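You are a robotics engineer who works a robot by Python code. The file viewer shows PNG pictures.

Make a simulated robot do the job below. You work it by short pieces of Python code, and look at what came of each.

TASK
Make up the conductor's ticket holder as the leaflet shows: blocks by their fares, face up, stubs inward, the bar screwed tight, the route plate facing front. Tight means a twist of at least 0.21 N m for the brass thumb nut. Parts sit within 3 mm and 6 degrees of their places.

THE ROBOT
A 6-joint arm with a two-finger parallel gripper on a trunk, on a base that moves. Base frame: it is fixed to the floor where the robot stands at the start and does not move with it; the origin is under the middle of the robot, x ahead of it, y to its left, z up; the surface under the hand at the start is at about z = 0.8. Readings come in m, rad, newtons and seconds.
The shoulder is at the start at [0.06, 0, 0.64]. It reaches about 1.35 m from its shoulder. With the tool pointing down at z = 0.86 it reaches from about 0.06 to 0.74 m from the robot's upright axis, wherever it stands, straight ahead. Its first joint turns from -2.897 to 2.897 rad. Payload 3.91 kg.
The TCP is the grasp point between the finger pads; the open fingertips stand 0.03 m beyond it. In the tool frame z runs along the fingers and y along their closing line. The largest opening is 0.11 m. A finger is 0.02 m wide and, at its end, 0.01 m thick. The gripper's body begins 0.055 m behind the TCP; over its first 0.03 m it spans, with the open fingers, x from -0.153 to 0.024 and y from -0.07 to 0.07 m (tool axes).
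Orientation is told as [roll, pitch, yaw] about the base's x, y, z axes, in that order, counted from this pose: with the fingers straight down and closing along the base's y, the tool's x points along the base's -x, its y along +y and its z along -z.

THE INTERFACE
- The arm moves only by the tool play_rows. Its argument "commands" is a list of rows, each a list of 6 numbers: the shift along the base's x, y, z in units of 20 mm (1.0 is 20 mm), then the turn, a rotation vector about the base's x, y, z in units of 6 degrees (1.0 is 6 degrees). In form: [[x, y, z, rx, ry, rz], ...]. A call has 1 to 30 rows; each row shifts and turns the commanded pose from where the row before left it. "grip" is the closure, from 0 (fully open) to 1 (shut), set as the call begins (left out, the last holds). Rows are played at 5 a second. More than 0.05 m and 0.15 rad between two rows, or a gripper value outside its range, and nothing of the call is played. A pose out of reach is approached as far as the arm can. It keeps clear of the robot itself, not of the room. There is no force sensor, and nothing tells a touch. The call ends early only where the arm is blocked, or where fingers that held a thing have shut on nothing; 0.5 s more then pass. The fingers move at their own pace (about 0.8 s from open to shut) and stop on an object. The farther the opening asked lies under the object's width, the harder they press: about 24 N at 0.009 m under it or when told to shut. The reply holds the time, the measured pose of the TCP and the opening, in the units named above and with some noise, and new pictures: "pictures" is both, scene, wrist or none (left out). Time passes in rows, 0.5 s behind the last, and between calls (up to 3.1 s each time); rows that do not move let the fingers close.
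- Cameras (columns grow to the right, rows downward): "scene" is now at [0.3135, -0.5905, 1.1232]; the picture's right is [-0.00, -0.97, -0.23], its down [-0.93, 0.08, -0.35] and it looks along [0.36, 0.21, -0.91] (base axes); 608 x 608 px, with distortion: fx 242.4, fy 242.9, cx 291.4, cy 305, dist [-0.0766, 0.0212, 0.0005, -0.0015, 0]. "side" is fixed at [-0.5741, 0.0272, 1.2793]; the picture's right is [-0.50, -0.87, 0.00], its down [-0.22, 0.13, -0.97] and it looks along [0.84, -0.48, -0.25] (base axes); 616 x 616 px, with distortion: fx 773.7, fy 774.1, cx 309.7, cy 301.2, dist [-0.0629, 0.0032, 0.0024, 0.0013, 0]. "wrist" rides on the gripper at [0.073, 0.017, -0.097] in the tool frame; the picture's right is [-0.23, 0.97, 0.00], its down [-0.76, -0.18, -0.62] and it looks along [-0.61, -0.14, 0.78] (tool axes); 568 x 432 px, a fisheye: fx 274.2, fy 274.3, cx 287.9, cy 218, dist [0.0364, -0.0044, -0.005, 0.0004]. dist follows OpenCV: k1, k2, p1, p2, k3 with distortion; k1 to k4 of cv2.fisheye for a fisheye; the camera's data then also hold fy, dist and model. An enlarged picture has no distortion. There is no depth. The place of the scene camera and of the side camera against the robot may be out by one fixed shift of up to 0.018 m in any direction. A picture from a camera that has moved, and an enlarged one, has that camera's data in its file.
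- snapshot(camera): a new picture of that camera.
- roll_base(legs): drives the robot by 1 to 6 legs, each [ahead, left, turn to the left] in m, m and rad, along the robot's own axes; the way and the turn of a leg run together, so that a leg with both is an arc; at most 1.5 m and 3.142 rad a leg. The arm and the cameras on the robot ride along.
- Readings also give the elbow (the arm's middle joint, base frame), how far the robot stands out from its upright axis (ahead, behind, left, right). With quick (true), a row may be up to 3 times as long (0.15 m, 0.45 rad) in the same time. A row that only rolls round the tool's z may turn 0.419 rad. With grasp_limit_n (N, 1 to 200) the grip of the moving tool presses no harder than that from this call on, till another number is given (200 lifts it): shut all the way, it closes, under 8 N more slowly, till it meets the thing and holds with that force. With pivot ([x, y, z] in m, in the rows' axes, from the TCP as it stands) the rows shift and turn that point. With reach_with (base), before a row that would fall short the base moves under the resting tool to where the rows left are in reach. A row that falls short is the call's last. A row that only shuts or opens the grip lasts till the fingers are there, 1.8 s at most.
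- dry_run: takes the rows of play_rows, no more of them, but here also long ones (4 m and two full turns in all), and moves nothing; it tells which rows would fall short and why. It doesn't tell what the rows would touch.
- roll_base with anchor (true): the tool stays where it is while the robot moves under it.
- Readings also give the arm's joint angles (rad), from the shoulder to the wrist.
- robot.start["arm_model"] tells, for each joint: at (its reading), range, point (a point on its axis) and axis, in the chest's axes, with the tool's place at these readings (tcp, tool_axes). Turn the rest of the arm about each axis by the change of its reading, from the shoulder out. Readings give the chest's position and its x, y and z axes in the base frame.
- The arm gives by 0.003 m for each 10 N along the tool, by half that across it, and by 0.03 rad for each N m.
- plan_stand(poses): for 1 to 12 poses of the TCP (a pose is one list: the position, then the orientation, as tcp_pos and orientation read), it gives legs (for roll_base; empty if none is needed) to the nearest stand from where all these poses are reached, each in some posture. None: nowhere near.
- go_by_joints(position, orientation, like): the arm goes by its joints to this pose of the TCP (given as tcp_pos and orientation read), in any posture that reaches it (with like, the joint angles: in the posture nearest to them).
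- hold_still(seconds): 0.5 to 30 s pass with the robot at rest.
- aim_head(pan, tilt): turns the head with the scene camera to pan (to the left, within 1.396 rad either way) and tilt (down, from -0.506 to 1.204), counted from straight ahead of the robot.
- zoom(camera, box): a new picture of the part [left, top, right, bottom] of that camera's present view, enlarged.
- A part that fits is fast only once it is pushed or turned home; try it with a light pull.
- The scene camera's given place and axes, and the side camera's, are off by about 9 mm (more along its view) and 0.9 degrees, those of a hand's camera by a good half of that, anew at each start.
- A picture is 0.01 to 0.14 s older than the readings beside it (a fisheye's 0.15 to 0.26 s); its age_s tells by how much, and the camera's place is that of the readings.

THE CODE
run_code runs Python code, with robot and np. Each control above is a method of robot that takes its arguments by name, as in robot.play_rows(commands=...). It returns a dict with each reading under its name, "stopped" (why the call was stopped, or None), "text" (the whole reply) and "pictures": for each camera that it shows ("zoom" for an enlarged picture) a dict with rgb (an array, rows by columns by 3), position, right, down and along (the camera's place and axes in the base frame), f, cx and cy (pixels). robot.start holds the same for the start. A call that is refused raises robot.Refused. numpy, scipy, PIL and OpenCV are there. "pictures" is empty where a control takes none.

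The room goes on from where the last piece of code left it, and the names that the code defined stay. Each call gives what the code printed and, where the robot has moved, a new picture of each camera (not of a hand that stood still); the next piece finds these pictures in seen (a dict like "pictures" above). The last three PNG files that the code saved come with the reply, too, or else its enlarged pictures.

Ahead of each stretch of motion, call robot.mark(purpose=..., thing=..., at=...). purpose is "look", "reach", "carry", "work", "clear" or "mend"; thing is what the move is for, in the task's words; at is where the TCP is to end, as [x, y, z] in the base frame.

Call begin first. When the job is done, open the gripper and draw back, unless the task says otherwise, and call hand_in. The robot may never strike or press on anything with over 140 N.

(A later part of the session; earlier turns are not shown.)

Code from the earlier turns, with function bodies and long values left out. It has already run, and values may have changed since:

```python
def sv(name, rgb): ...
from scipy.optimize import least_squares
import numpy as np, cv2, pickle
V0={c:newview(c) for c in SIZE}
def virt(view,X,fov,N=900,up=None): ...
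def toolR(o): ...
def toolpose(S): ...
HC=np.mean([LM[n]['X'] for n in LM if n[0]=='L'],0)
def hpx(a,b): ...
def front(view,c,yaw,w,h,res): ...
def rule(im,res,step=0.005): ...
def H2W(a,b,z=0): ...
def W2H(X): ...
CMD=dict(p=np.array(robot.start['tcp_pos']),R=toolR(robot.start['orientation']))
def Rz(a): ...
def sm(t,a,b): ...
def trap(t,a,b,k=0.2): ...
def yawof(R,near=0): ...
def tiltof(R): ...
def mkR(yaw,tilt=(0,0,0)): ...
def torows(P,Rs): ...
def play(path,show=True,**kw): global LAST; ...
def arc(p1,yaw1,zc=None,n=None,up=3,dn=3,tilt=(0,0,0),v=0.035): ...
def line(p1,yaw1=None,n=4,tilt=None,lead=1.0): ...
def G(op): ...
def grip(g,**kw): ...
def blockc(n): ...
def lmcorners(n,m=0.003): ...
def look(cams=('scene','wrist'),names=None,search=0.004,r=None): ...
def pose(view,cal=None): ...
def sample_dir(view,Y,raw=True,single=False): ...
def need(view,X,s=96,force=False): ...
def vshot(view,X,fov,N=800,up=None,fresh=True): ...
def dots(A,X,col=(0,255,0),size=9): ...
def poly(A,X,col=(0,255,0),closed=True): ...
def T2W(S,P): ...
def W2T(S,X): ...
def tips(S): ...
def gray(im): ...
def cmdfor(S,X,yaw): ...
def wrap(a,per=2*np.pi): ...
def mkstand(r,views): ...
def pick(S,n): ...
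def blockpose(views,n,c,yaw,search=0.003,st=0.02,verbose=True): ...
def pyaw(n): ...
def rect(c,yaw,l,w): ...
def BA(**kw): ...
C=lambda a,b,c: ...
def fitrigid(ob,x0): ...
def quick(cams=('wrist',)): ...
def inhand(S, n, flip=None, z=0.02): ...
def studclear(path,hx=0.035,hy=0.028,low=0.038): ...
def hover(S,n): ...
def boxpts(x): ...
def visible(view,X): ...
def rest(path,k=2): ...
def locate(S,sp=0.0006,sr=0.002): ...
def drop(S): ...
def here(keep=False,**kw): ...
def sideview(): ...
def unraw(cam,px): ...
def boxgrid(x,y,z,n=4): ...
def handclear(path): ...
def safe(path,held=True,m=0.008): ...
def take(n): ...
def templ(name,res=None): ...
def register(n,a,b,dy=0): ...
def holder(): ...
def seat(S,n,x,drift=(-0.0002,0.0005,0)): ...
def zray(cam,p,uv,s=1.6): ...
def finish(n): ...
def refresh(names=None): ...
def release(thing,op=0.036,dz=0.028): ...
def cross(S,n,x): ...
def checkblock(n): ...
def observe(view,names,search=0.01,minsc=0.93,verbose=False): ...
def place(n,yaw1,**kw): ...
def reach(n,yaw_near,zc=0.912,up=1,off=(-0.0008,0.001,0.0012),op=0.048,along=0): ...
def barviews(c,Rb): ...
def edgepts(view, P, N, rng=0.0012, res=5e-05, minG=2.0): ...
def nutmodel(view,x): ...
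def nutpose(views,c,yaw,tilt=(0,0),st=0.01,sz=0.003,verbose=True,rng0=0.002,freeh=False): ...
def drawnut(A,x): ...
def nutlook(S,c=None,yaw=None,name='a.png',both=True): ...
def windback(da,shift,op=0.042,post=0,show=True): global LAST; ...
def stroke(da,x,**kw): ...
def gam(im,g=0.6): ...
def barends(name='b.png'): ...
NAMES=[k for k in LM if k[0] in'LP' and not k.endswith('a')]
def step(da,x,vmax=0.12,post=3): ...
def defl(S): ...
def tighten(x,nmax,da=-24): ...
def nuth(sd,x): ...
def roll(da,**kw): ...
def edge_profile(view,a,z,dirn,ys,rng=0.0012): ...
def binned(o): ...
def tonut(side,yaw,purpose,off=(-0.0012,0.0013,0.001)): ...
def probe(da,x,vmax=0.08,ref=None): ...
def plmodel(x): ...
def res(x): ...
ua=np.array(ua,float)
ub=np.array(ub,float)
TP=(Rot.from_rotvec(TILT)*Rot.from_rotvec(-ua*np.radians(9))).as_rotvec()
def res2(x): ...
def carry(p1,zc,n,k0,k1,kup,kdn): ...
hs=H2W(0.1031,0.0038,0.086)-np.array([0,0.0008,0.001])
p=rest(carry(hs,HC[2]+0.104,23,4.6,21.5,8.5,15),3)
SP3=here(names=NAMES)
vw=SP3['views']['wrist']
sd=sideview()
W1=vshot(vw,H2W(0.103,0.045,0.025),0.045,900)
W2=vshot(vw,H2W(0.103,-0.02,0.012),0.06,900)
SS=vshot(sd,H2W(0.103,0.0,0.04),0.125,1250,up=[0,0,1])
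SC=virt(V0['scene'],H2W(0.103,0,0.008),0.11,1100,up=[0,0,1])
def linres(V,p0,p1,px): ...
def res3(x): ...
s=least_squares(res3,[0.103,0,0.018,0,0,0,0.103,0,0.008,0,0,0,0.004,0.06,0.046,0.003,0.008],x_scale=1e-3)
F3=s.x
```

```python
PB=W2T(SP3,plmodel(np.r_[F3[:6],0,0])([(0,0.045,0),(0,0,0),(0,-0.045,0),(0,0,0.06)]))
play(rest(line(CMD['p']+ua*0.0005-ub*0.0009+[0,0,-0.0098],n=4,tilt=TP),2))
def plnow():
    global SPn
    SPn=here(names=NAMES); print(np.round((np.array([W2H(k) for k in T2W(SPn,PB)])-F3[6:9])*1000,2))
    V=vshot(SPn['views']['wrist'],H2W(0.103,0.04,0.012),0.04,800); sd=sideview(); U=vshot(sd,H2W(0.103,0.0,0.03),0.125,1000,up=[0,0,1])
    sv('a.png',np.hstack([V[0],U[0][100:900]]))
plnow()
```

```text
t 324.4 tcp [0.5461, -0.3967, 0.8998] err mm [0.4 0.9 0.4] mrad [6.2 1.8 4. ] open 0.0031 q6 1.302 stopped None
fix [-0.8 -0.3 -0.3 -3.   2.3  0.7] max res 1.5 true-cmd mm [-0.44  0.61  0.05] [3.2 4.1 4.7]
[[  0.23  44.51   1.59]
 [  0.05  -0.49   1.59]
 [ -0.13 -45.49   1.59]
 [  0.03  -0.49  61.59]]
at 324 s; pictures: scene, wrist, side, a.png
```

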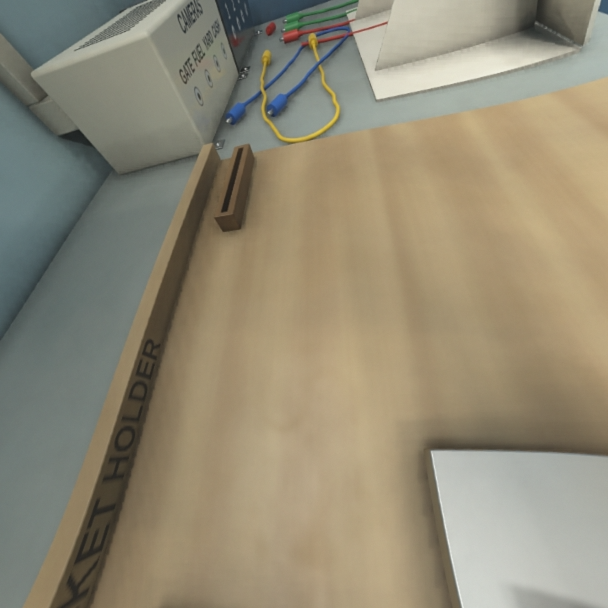

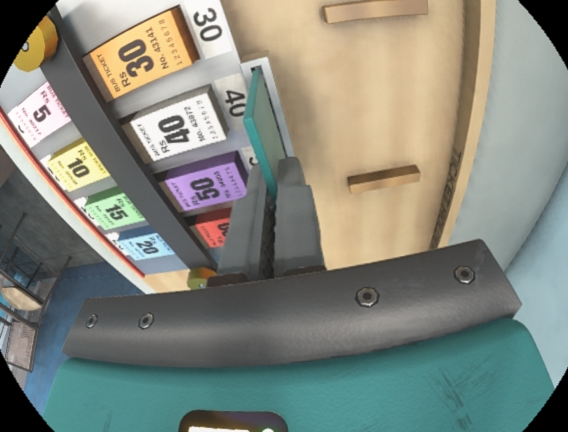

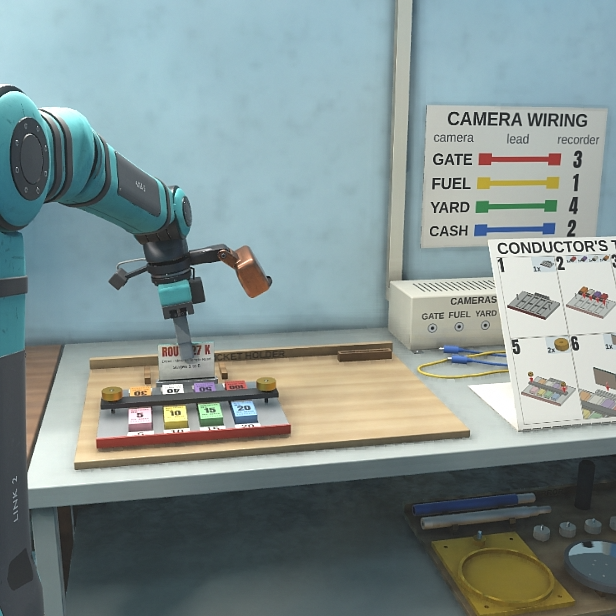

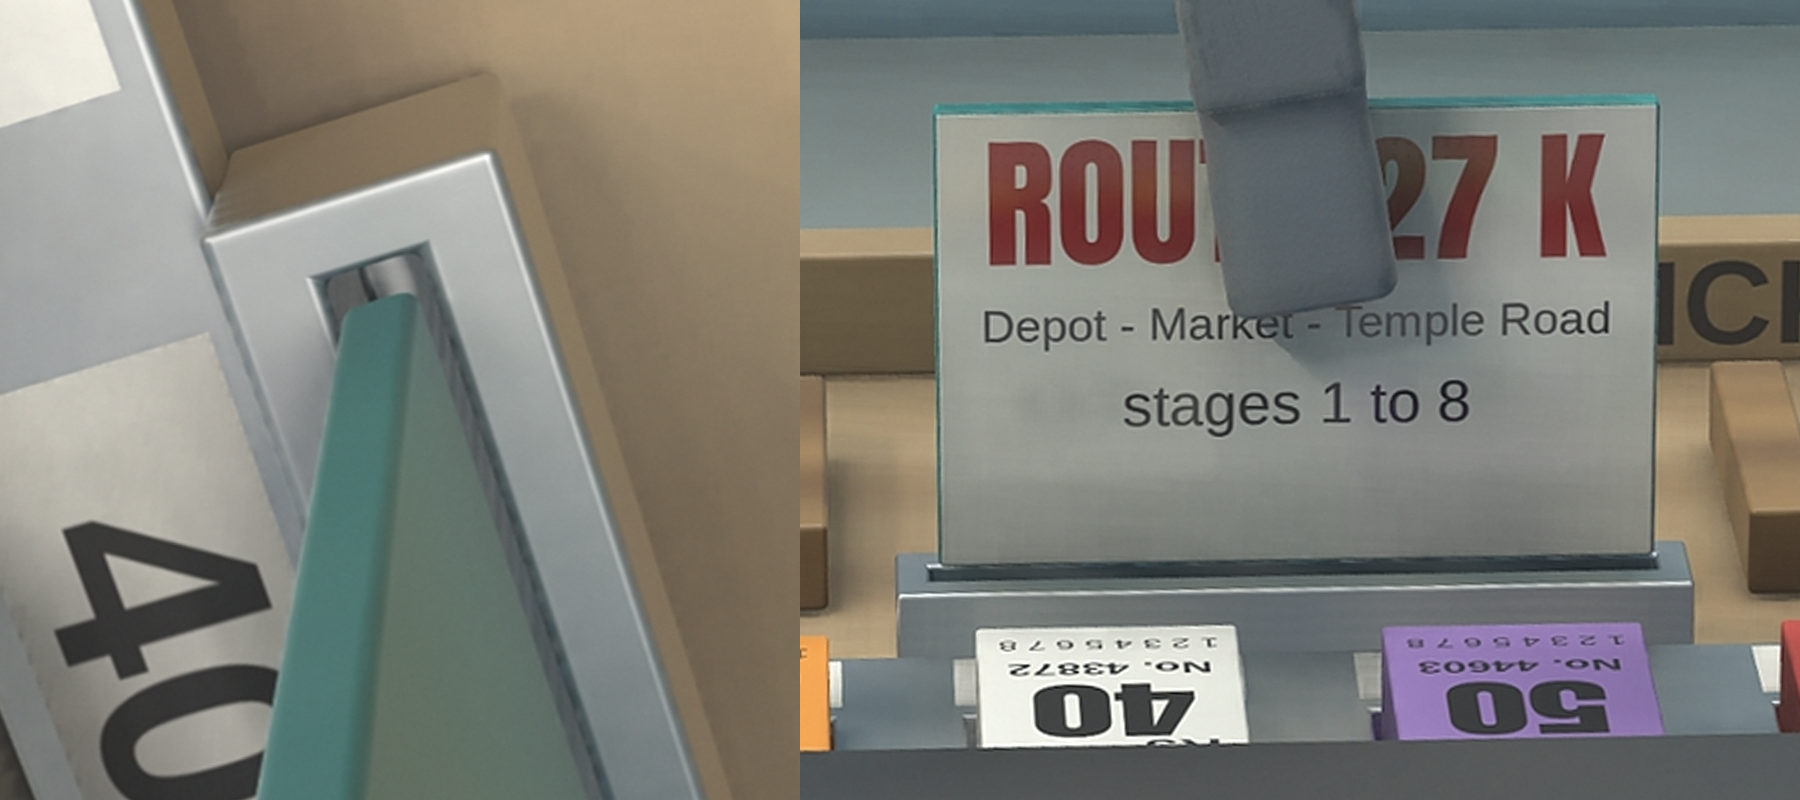

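```python
p0=CMD['p'].copy(); dz=np.array([0.5,1.5,3.2,5.8,8.8,11.6,13.8,15.0])/1000; db=np.array([0.35,0.55,0.55,0.5,0.5,0.5,0.5,0.5])/1000
P_=p0+np.outer(db,ub)-np.outer(dz,[0,0,1])
play(rest((P_,[CMD['R'].copy()]*len(P_),CMD['yaw']),2))
plnow()
```

```text
t 326.5 tcp [0.5455, -0.3965, 0.8871] err mm [-0.4  0.7  2.7] mrad [6.2 1.8 4. ] open 0.0031 q6 1.306 stopped None
fix [-0.2  0.  -1.8 -3.6  1.6  1. ] max res 1.4 true-cmd mm [-0.55  0.69  0.86] [2.6 3.4 5. ]
[[  0.15  45.04 -12.61]
 [ -0.02   0.04 -12.6 ]
 [ -0.18 -44.96 -12.58]
 [ -0.09   0.06  47.4 ]]
at 327 s; pictures: scene, wrist, side, a.png
```

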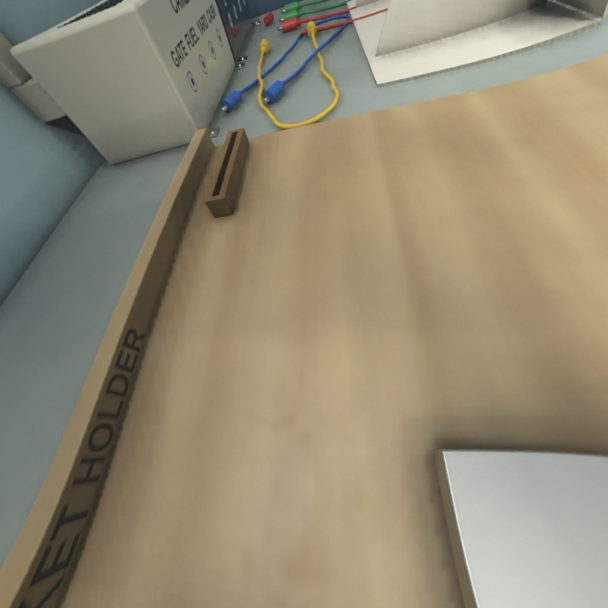

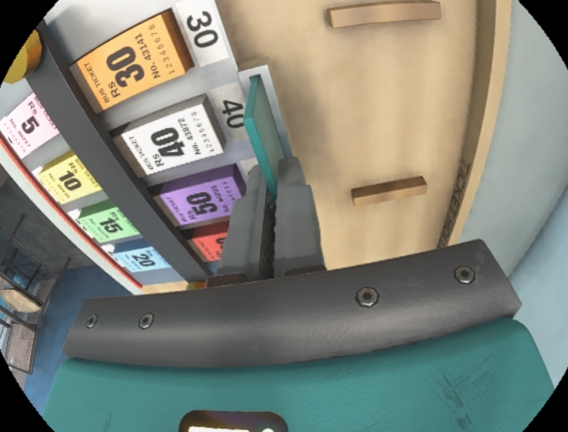

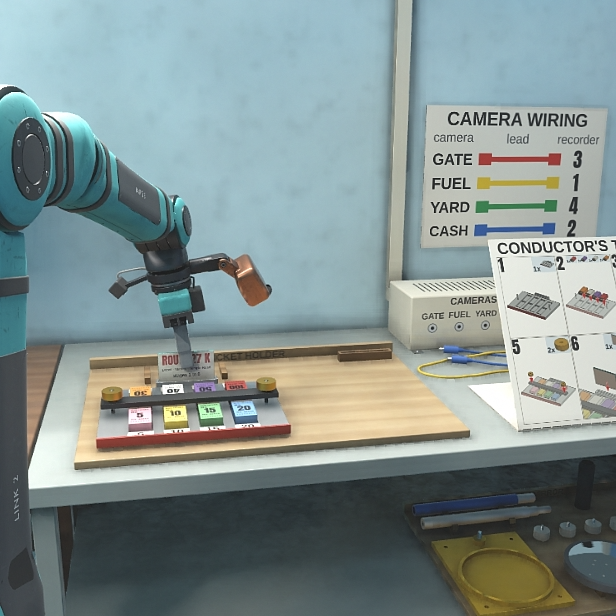

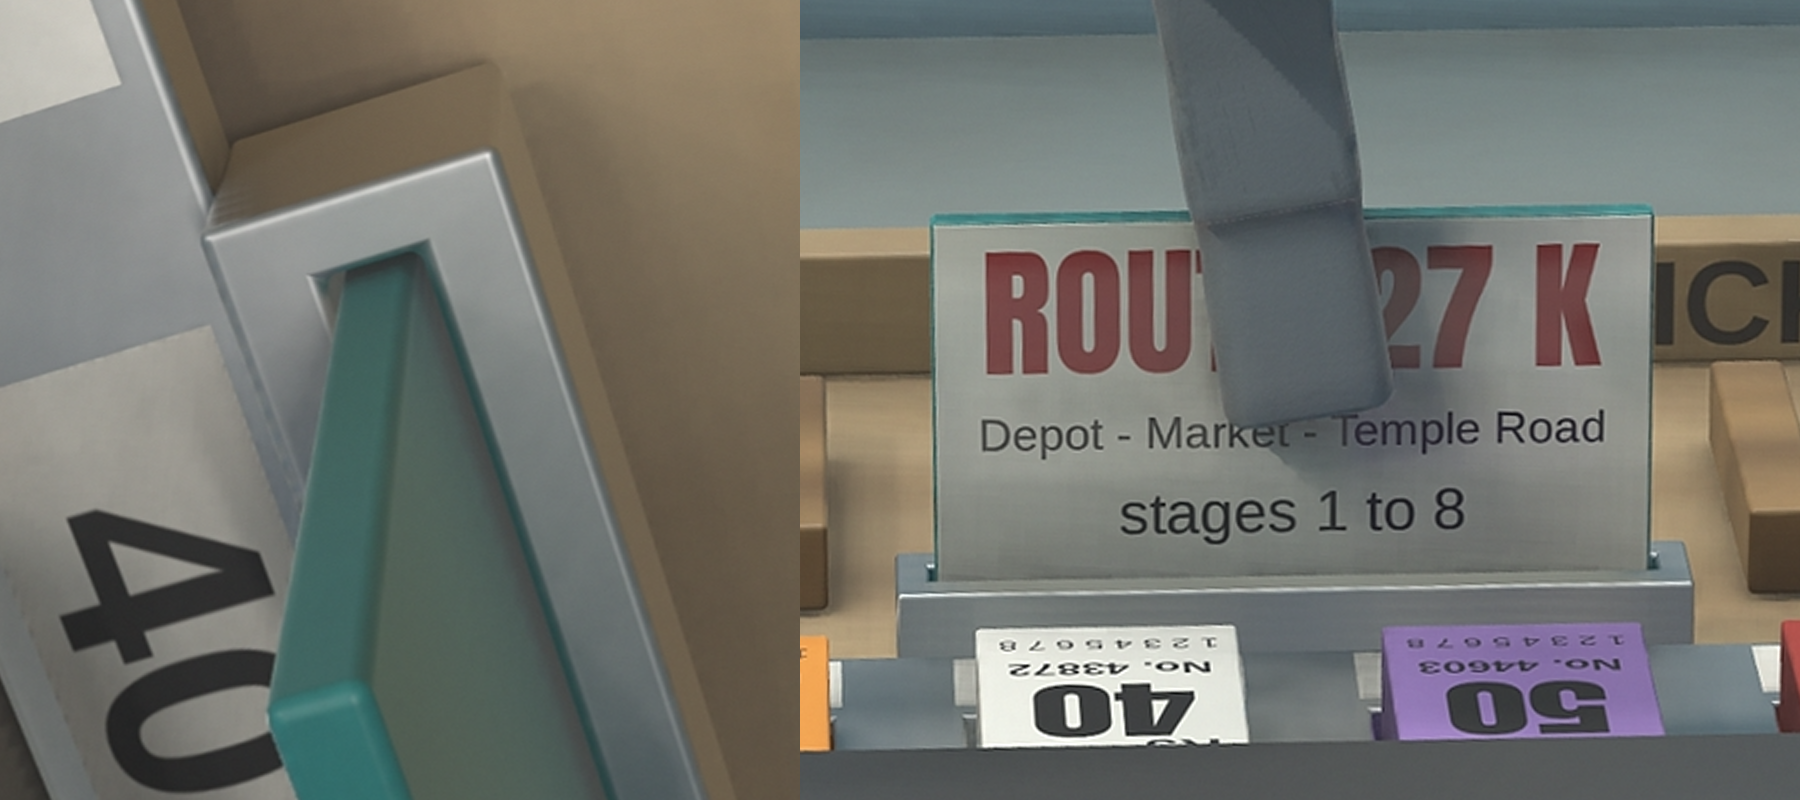

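```python
tg=CMD['p']+[0,0,-0.0045]
robot.mark(purpose='work',thing='route plate',at=[float(k) for k in tg])
play(rest(line(tg,n=3,tilt=TP),2))
plnow()
```

```text
t 327.6 tcp [0.5462, -0.3957, 0.884] err mm [0.3 1.5 4.1] mrad [3.7 0.5 2.3] open 0.0031 q6 1.309 stopped None
fix [-0.7 -0.4  0.1 -1.7  1.8  2.3] max res 2.1 true-cmd mm [-0.42  1.07  4.18] [2.  2.3 4.6]
[[  0.25  45.41 -13.8 ]
 [  0.07   0.41 -13.78]
 [ -0.12 -44.59 -13.75]
 [ -0.07   0.45  46.22]]
at 328 s; pictures: scene, wrist, side, a.png
```

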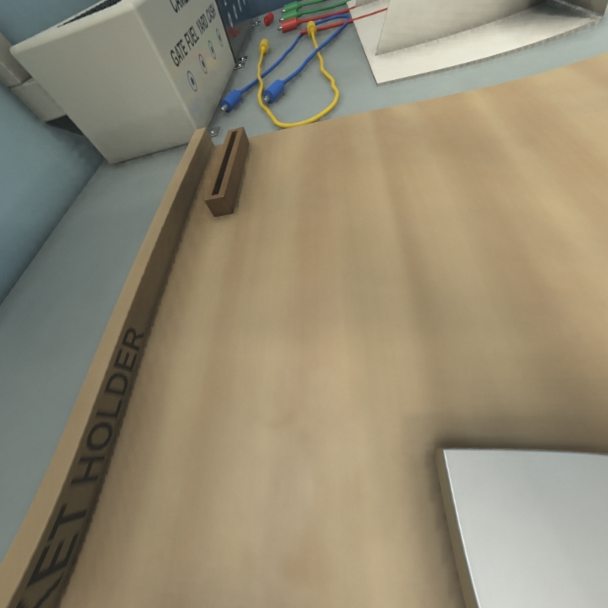

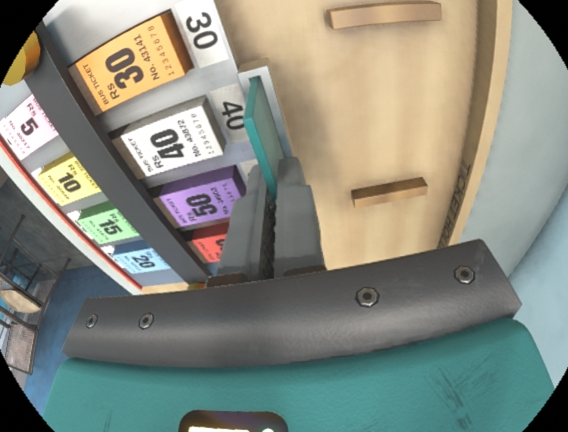

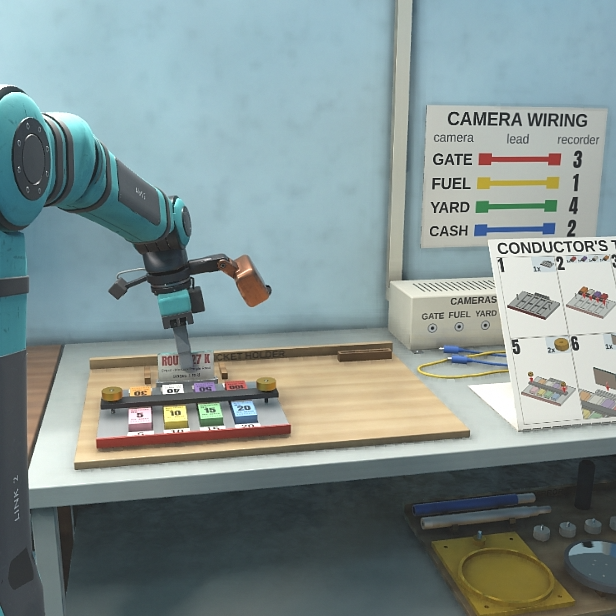

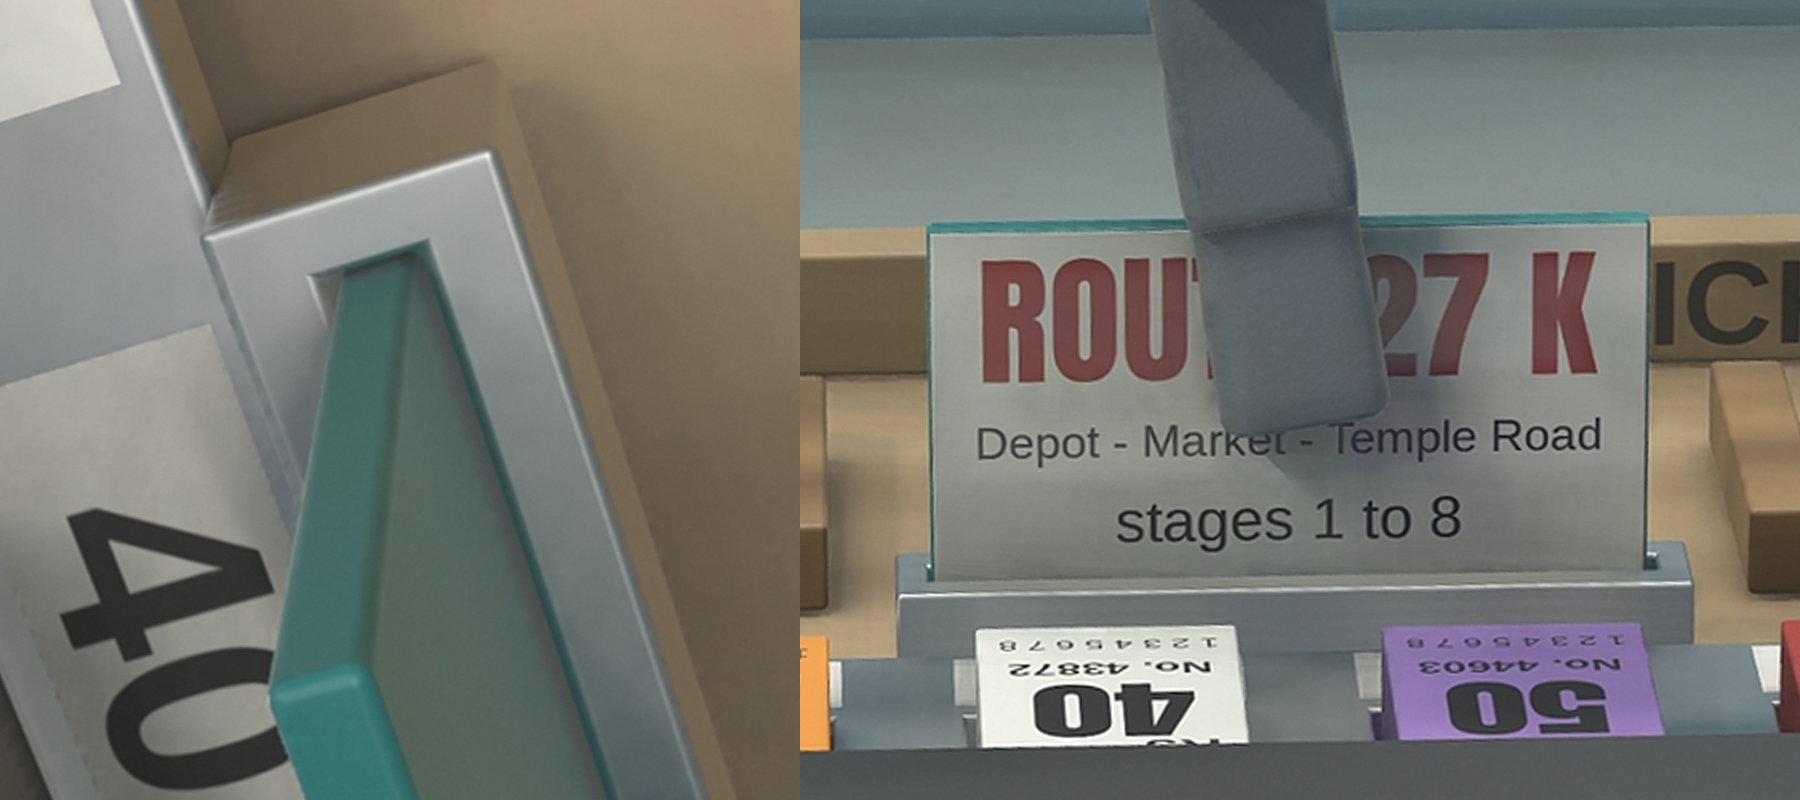

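```python
vw=SP3['views']['wrist']; Z1=virt(vw,H2W(0.103,0.044,0.0075),0.014,700)
Zd=(Z1[0].copy(),)+tuple(Z1[1:])
for it_,col in [(0.0026,(255,0,0))]:
    for z in [0.0069,-0.0063]:
        for sg in (-1,1): poly(Zd,[H2W(0.10323+sg*it_,0.0455,z),H2W(0.10323+sg*it_,0.043,z)],col if z>0 else (0,255,0),False)
sv('a.png',np.hstack([Z1[0],Zd[0]]))
z=robot.zoom(camera='side',box=[480,320,615,440]); sv('b.png',z['pictures']['zoom']['rgb'])
import glob; print([g for g in glob.glob('*.png') if 'zoom' not in g])
sv('c.png',virt(V0['scene'],H2W(-0.05,-0.68,0.11),0.62,1400,up=[0,0,1])[0])
```

```text
['a.png', 'c.png', 's.png', 'sc.png', 'b.png']
at 328 s; pictures: a.png, b.png, c.png
```

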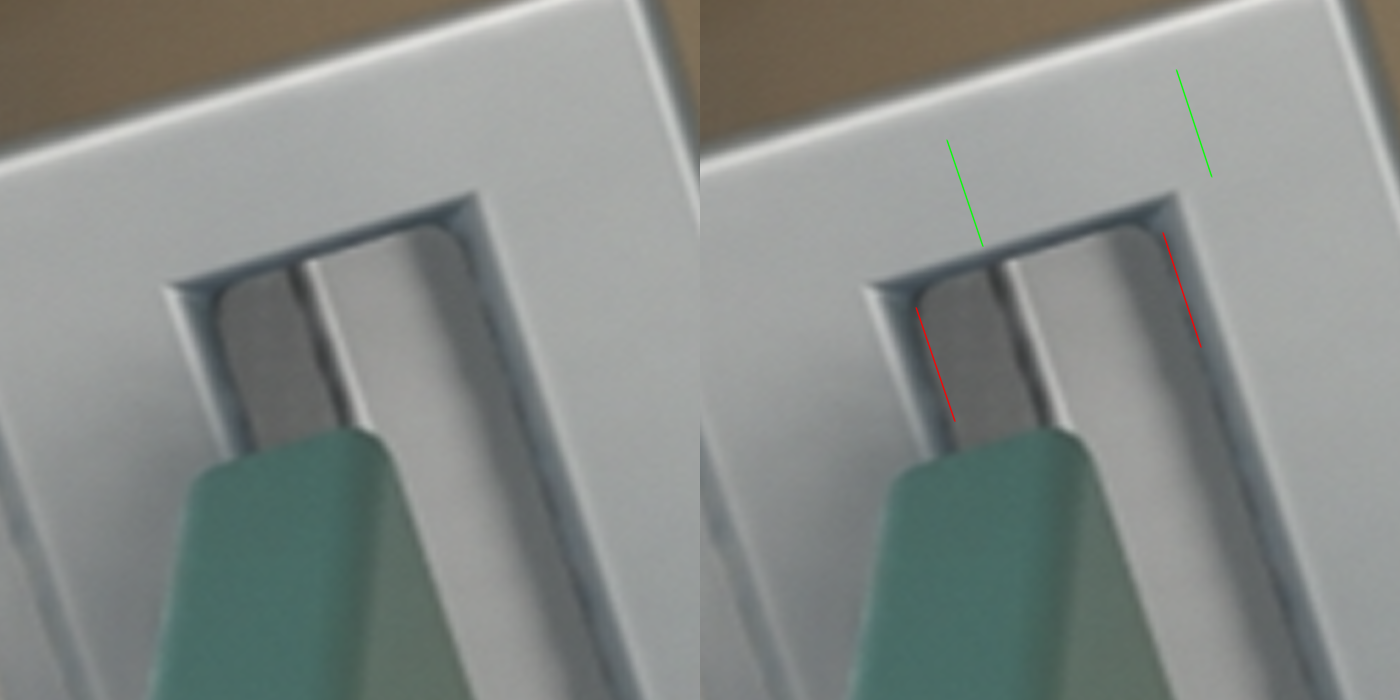

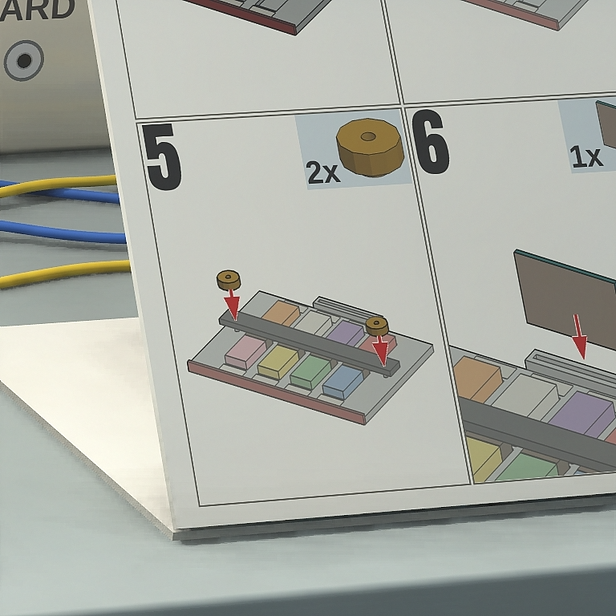

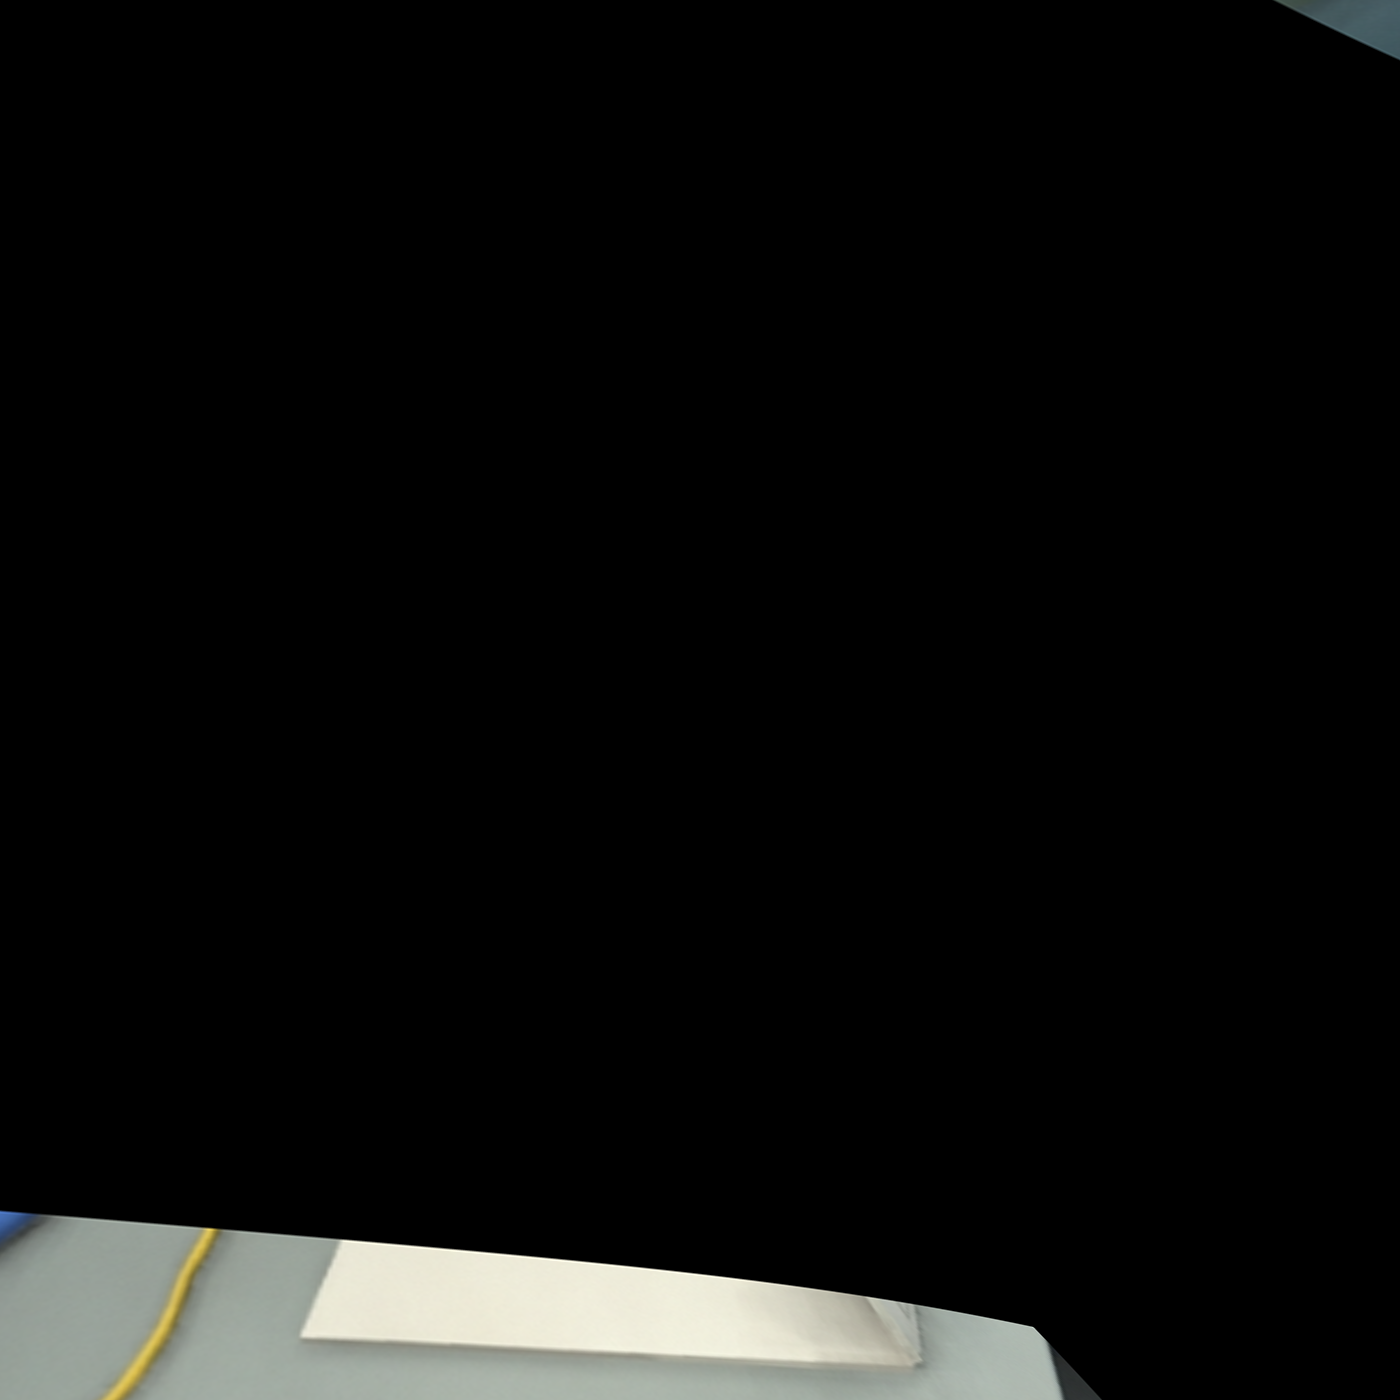

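```python
tg=CMD['p']+[0,0,0.0062]
robot.mark(purpose='work',thing='route plate',at=[float(k) for k in tg])
play(rest(line(tg,n=3,tilt=TP),2))
plnow()
```

```text
t 328.7 tcp [0.5458, -0.3978, 0.8853] err mm [-0.1 -0.6 -0.8] mrad [4.  4.6 4.7] open 0.0031 q6 1.306 stopped None
fix [-0.1  1.  -0.1 -1.2 -0.7  0.6] max res 1.4 true-cmd mm [-0.23  0.32 -0.93] [2.8 3.9 5.3]
[[  0.52  44.78 -12.7 ]
 [  0.36  -0.22 -12.69]
 [  0.21 -45.22 -12.67]
 [  0.32  -0.2   47.31]]
at 329 s; pictures: scene, wrist, side, a.png
```

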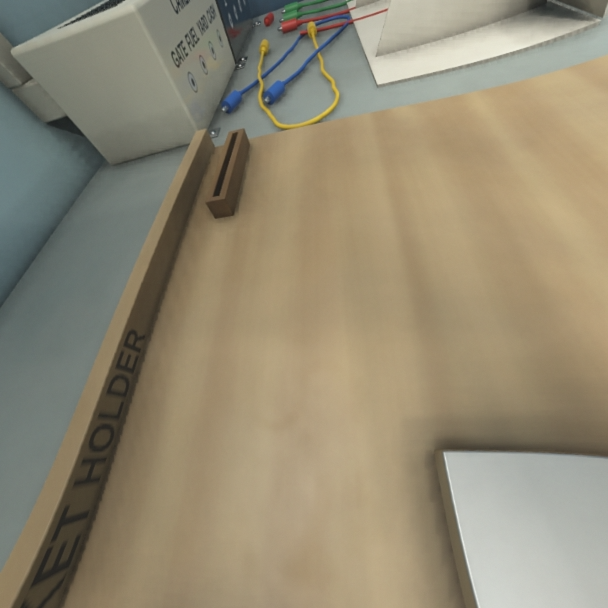

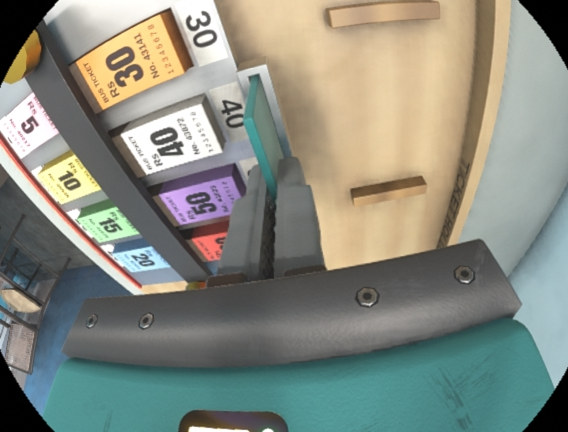

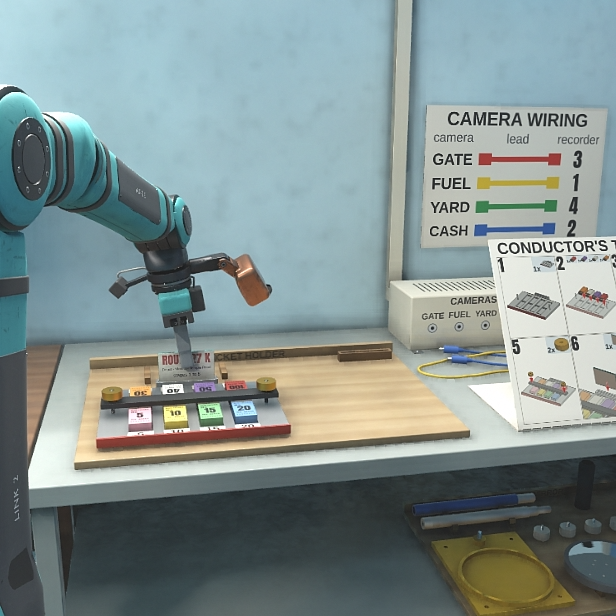

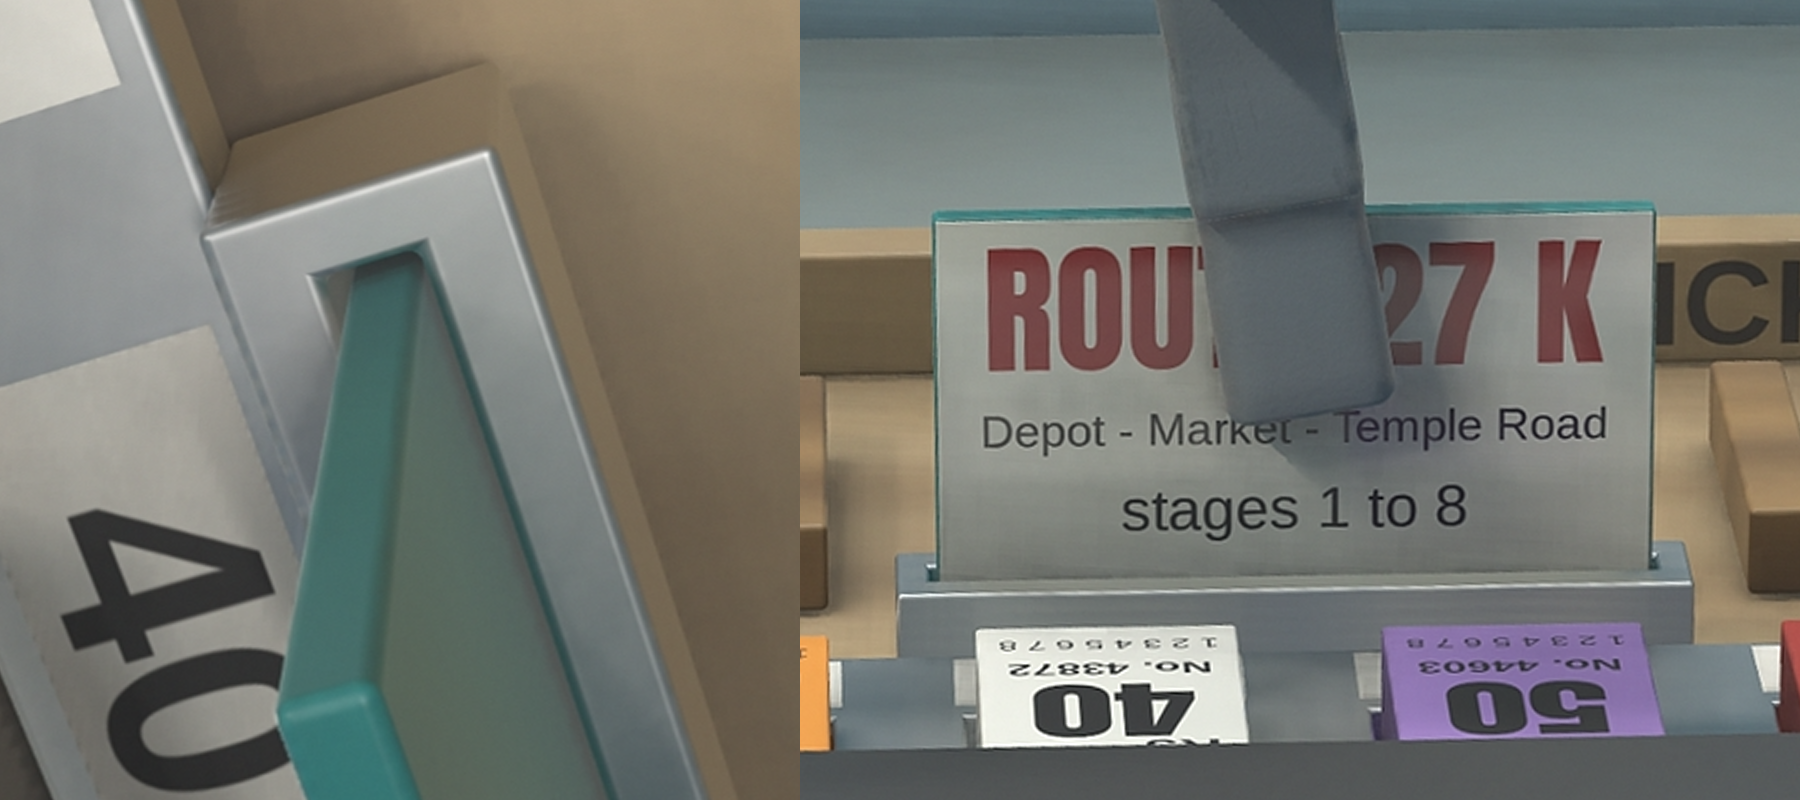

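```python
tg=CMD['p']+[0,0,-0.0102]-ub*0.0003
robot.mark(purpose='work',thing='route plate',at=[float(k) for k in tg+[0,0,0.008]])
play(rest(line(tg,n=5,tilt=TP),2))
plnow()
```

```text
t 330.2 tcp [0.5457, -0.3976, 0.8841] err mm [-0.1 -0.2  8.2] mrad [3.4 2.7 2. ] open 0.0031 q6 1.309 stopped None
fix [-0.7  1.4 -0.2 -1.7  1.4  2.7] max res 1.7 true-cmd mm [-0.76  1.21  7.99] [1.7 4.1 4.7]
[[ -0.23  45.09 -14.02]
 [ -0.41   0.09 -13.96]
 [ -0.58 -44.91 -13.9 ]
 [ -0.45   0.17  46.04]]
at 330 s; pictures: scene, wrist, side, a.png
```

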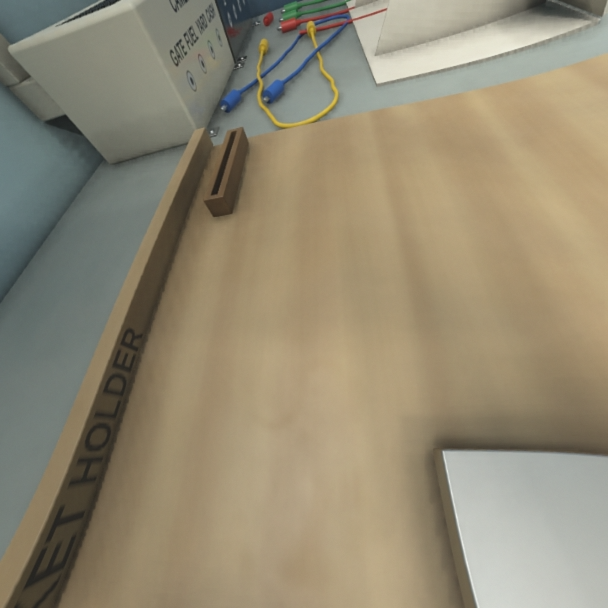

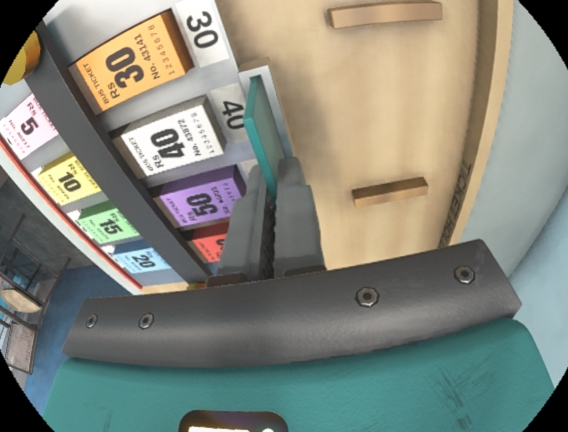

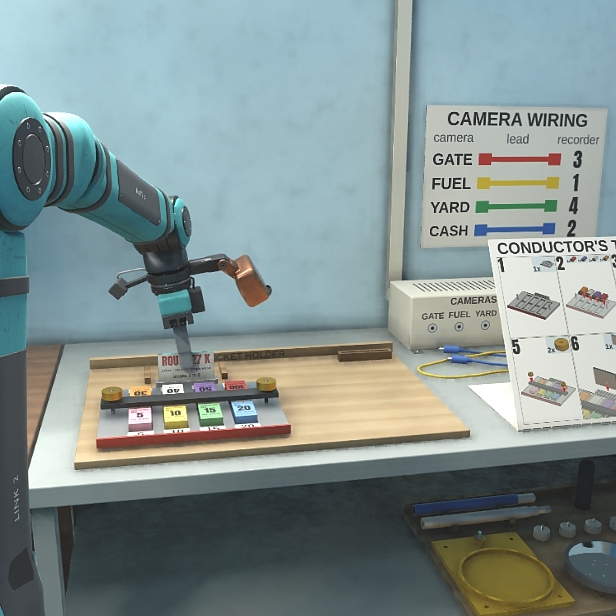

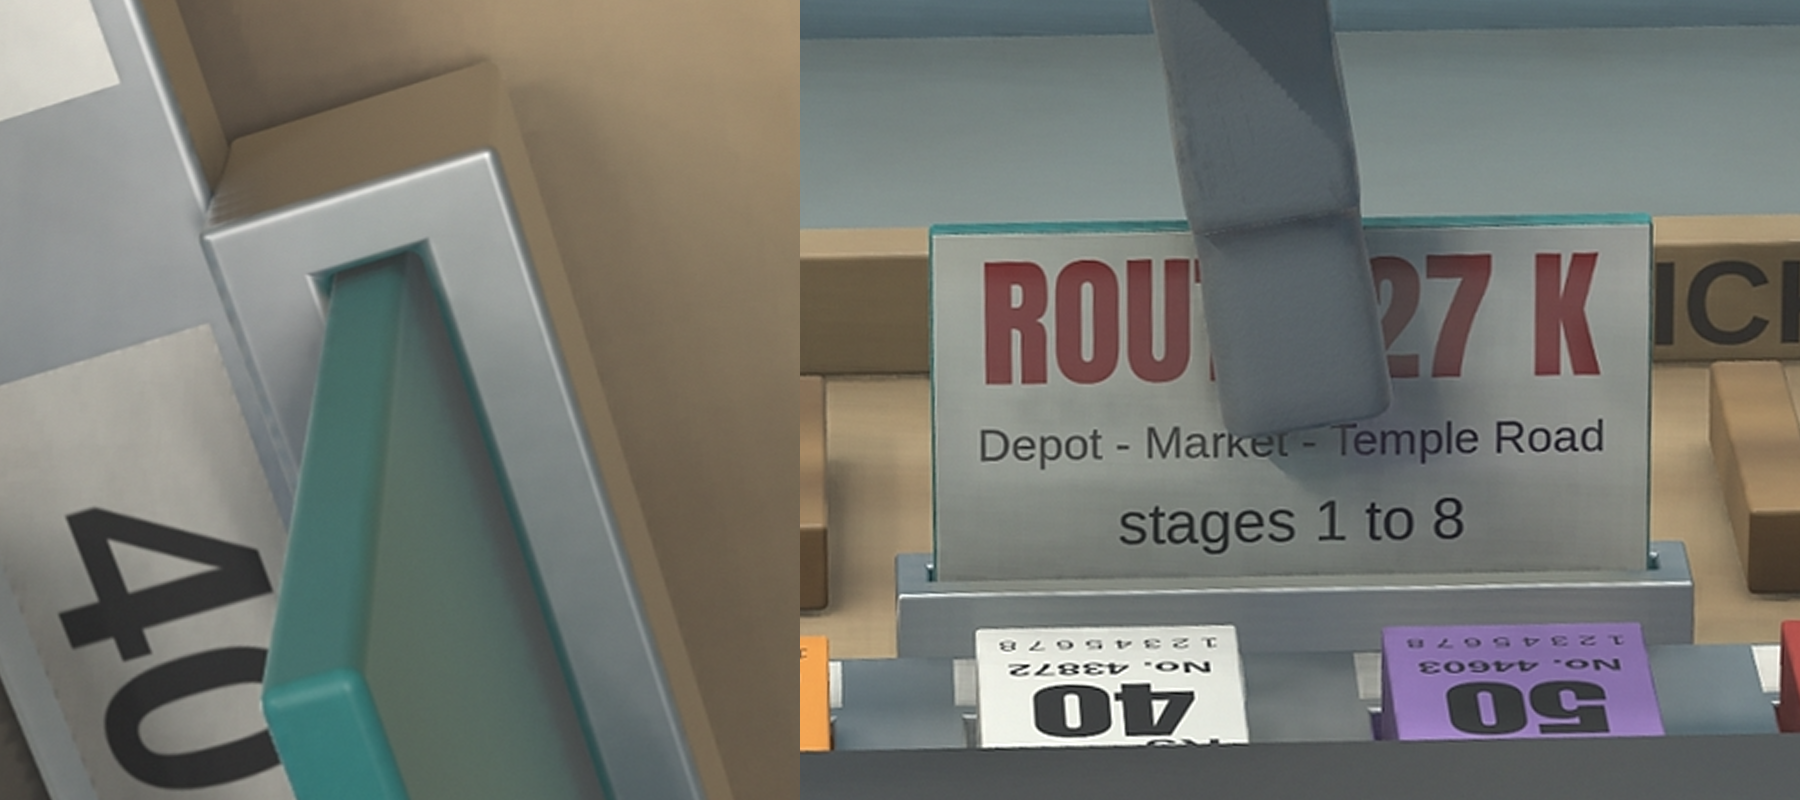

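```python
tg=CMD['p']+[0,0,0.007]+ua*0.0001
fin=tg+[0,0,0.115]-ua*0.05
robot.mark(purpose='clear',thing='route plate',at=[float(k) for k in fin])
play(line(tg,n=3,tilt=TP))
n=13; k=np.arange(1,n+1); S_=lambda x:(lambda y:y*y*(3-2*y))(np.clip(x,0,1))
P_=tg+np.outer(S_((k-3)/10),[0,0,0.115])-np.outer(S_((k-7)/6),ua*0.05)
play(rest((P_,[CMD['R'].copy()]*n,CMD['yaw']),1),grip=0.0)
```

```text
t 330.9 tcp [0.5459, -0.3976, 0.8843] err mm [ 0.  -0.1  1.4] mrad [4.3 5.5 4.5] open 0.0031 q6 1.307 stopped None
t 334.6 tcp [0.4991, -0.3815, 0.999] err mm [0.8 0.6 1.1] mrad [ 4.3 -0.7  8.5] open 0.1099 q6 1.239 stopped None
at 335 s; pictures: scene, wrist, side
```

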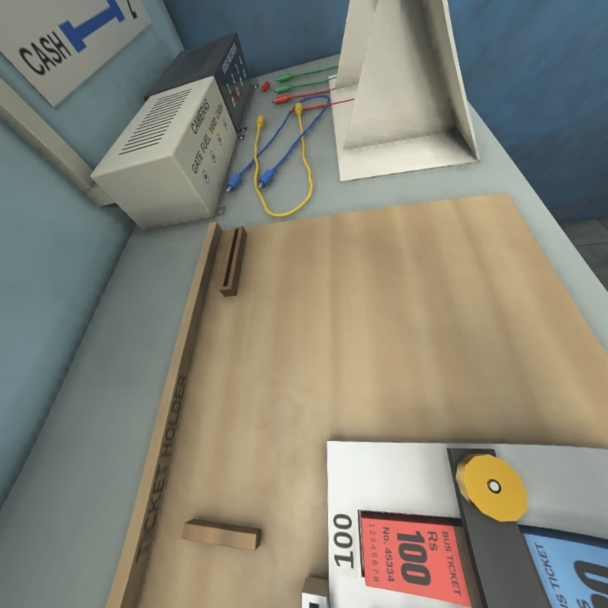

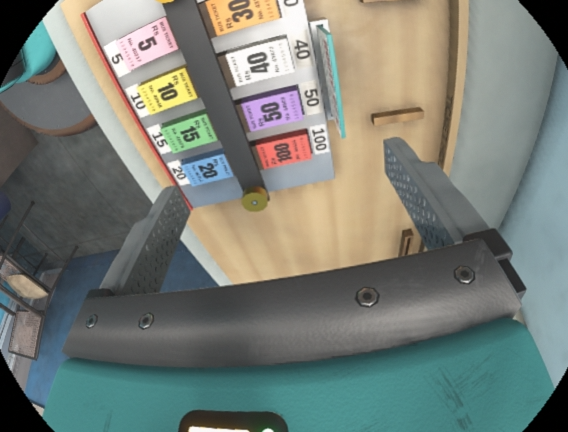

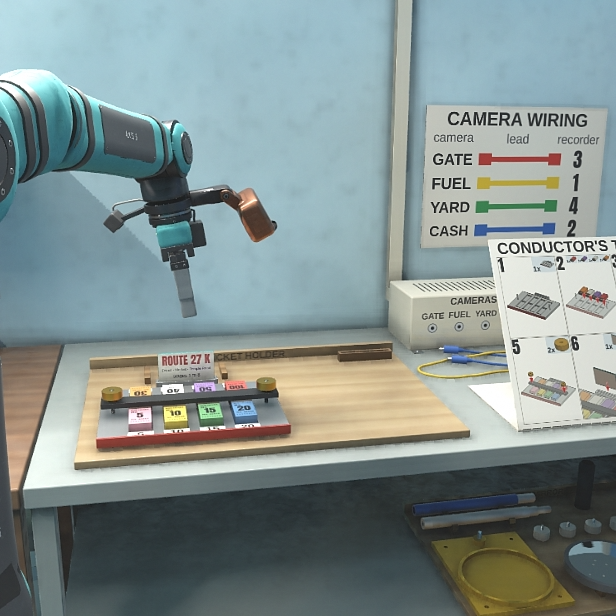

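```python
SF=here(names=NAMES); vw=SF['views']['wrist']; sd=sideview()
Pn=plmodel(np.array([0.10315,0,-0.0064,0,0,0,0,0])); t=0.002
cs=Pn([(-t,.045,.06),(t,.045,.06),(t,-.045,.06),(-t,-.045,.06),(-t,.045,.014),(-t,-.045,.014)])
V=vshot(vw,H2W(0.103,0,0.03),0.13,900); Vd=(V[0].copy(),)+tuple(V[1:]); dots(Vd,cs,(255,0,0))
V2=vshot(vw,H2W(0.01,0,0.0),0.28,900)
sv('a.png',np.hstack([Vd[0],V2[0]]))
U=vshot(sd,H2W(0.01,0,0.015),0.31,1600,up=[0,0,1]); sv('b.png',U[0][380:1250])
```

```text
fix [-0.8  0.5 -0.6 -0.5 -0.8  1.7] max res 5.8 true-cmd mm [-0.02  1.04  0.49] [ 3.8 -1.6 10.1]
at 335 s; pictures: a.png, b.png
```

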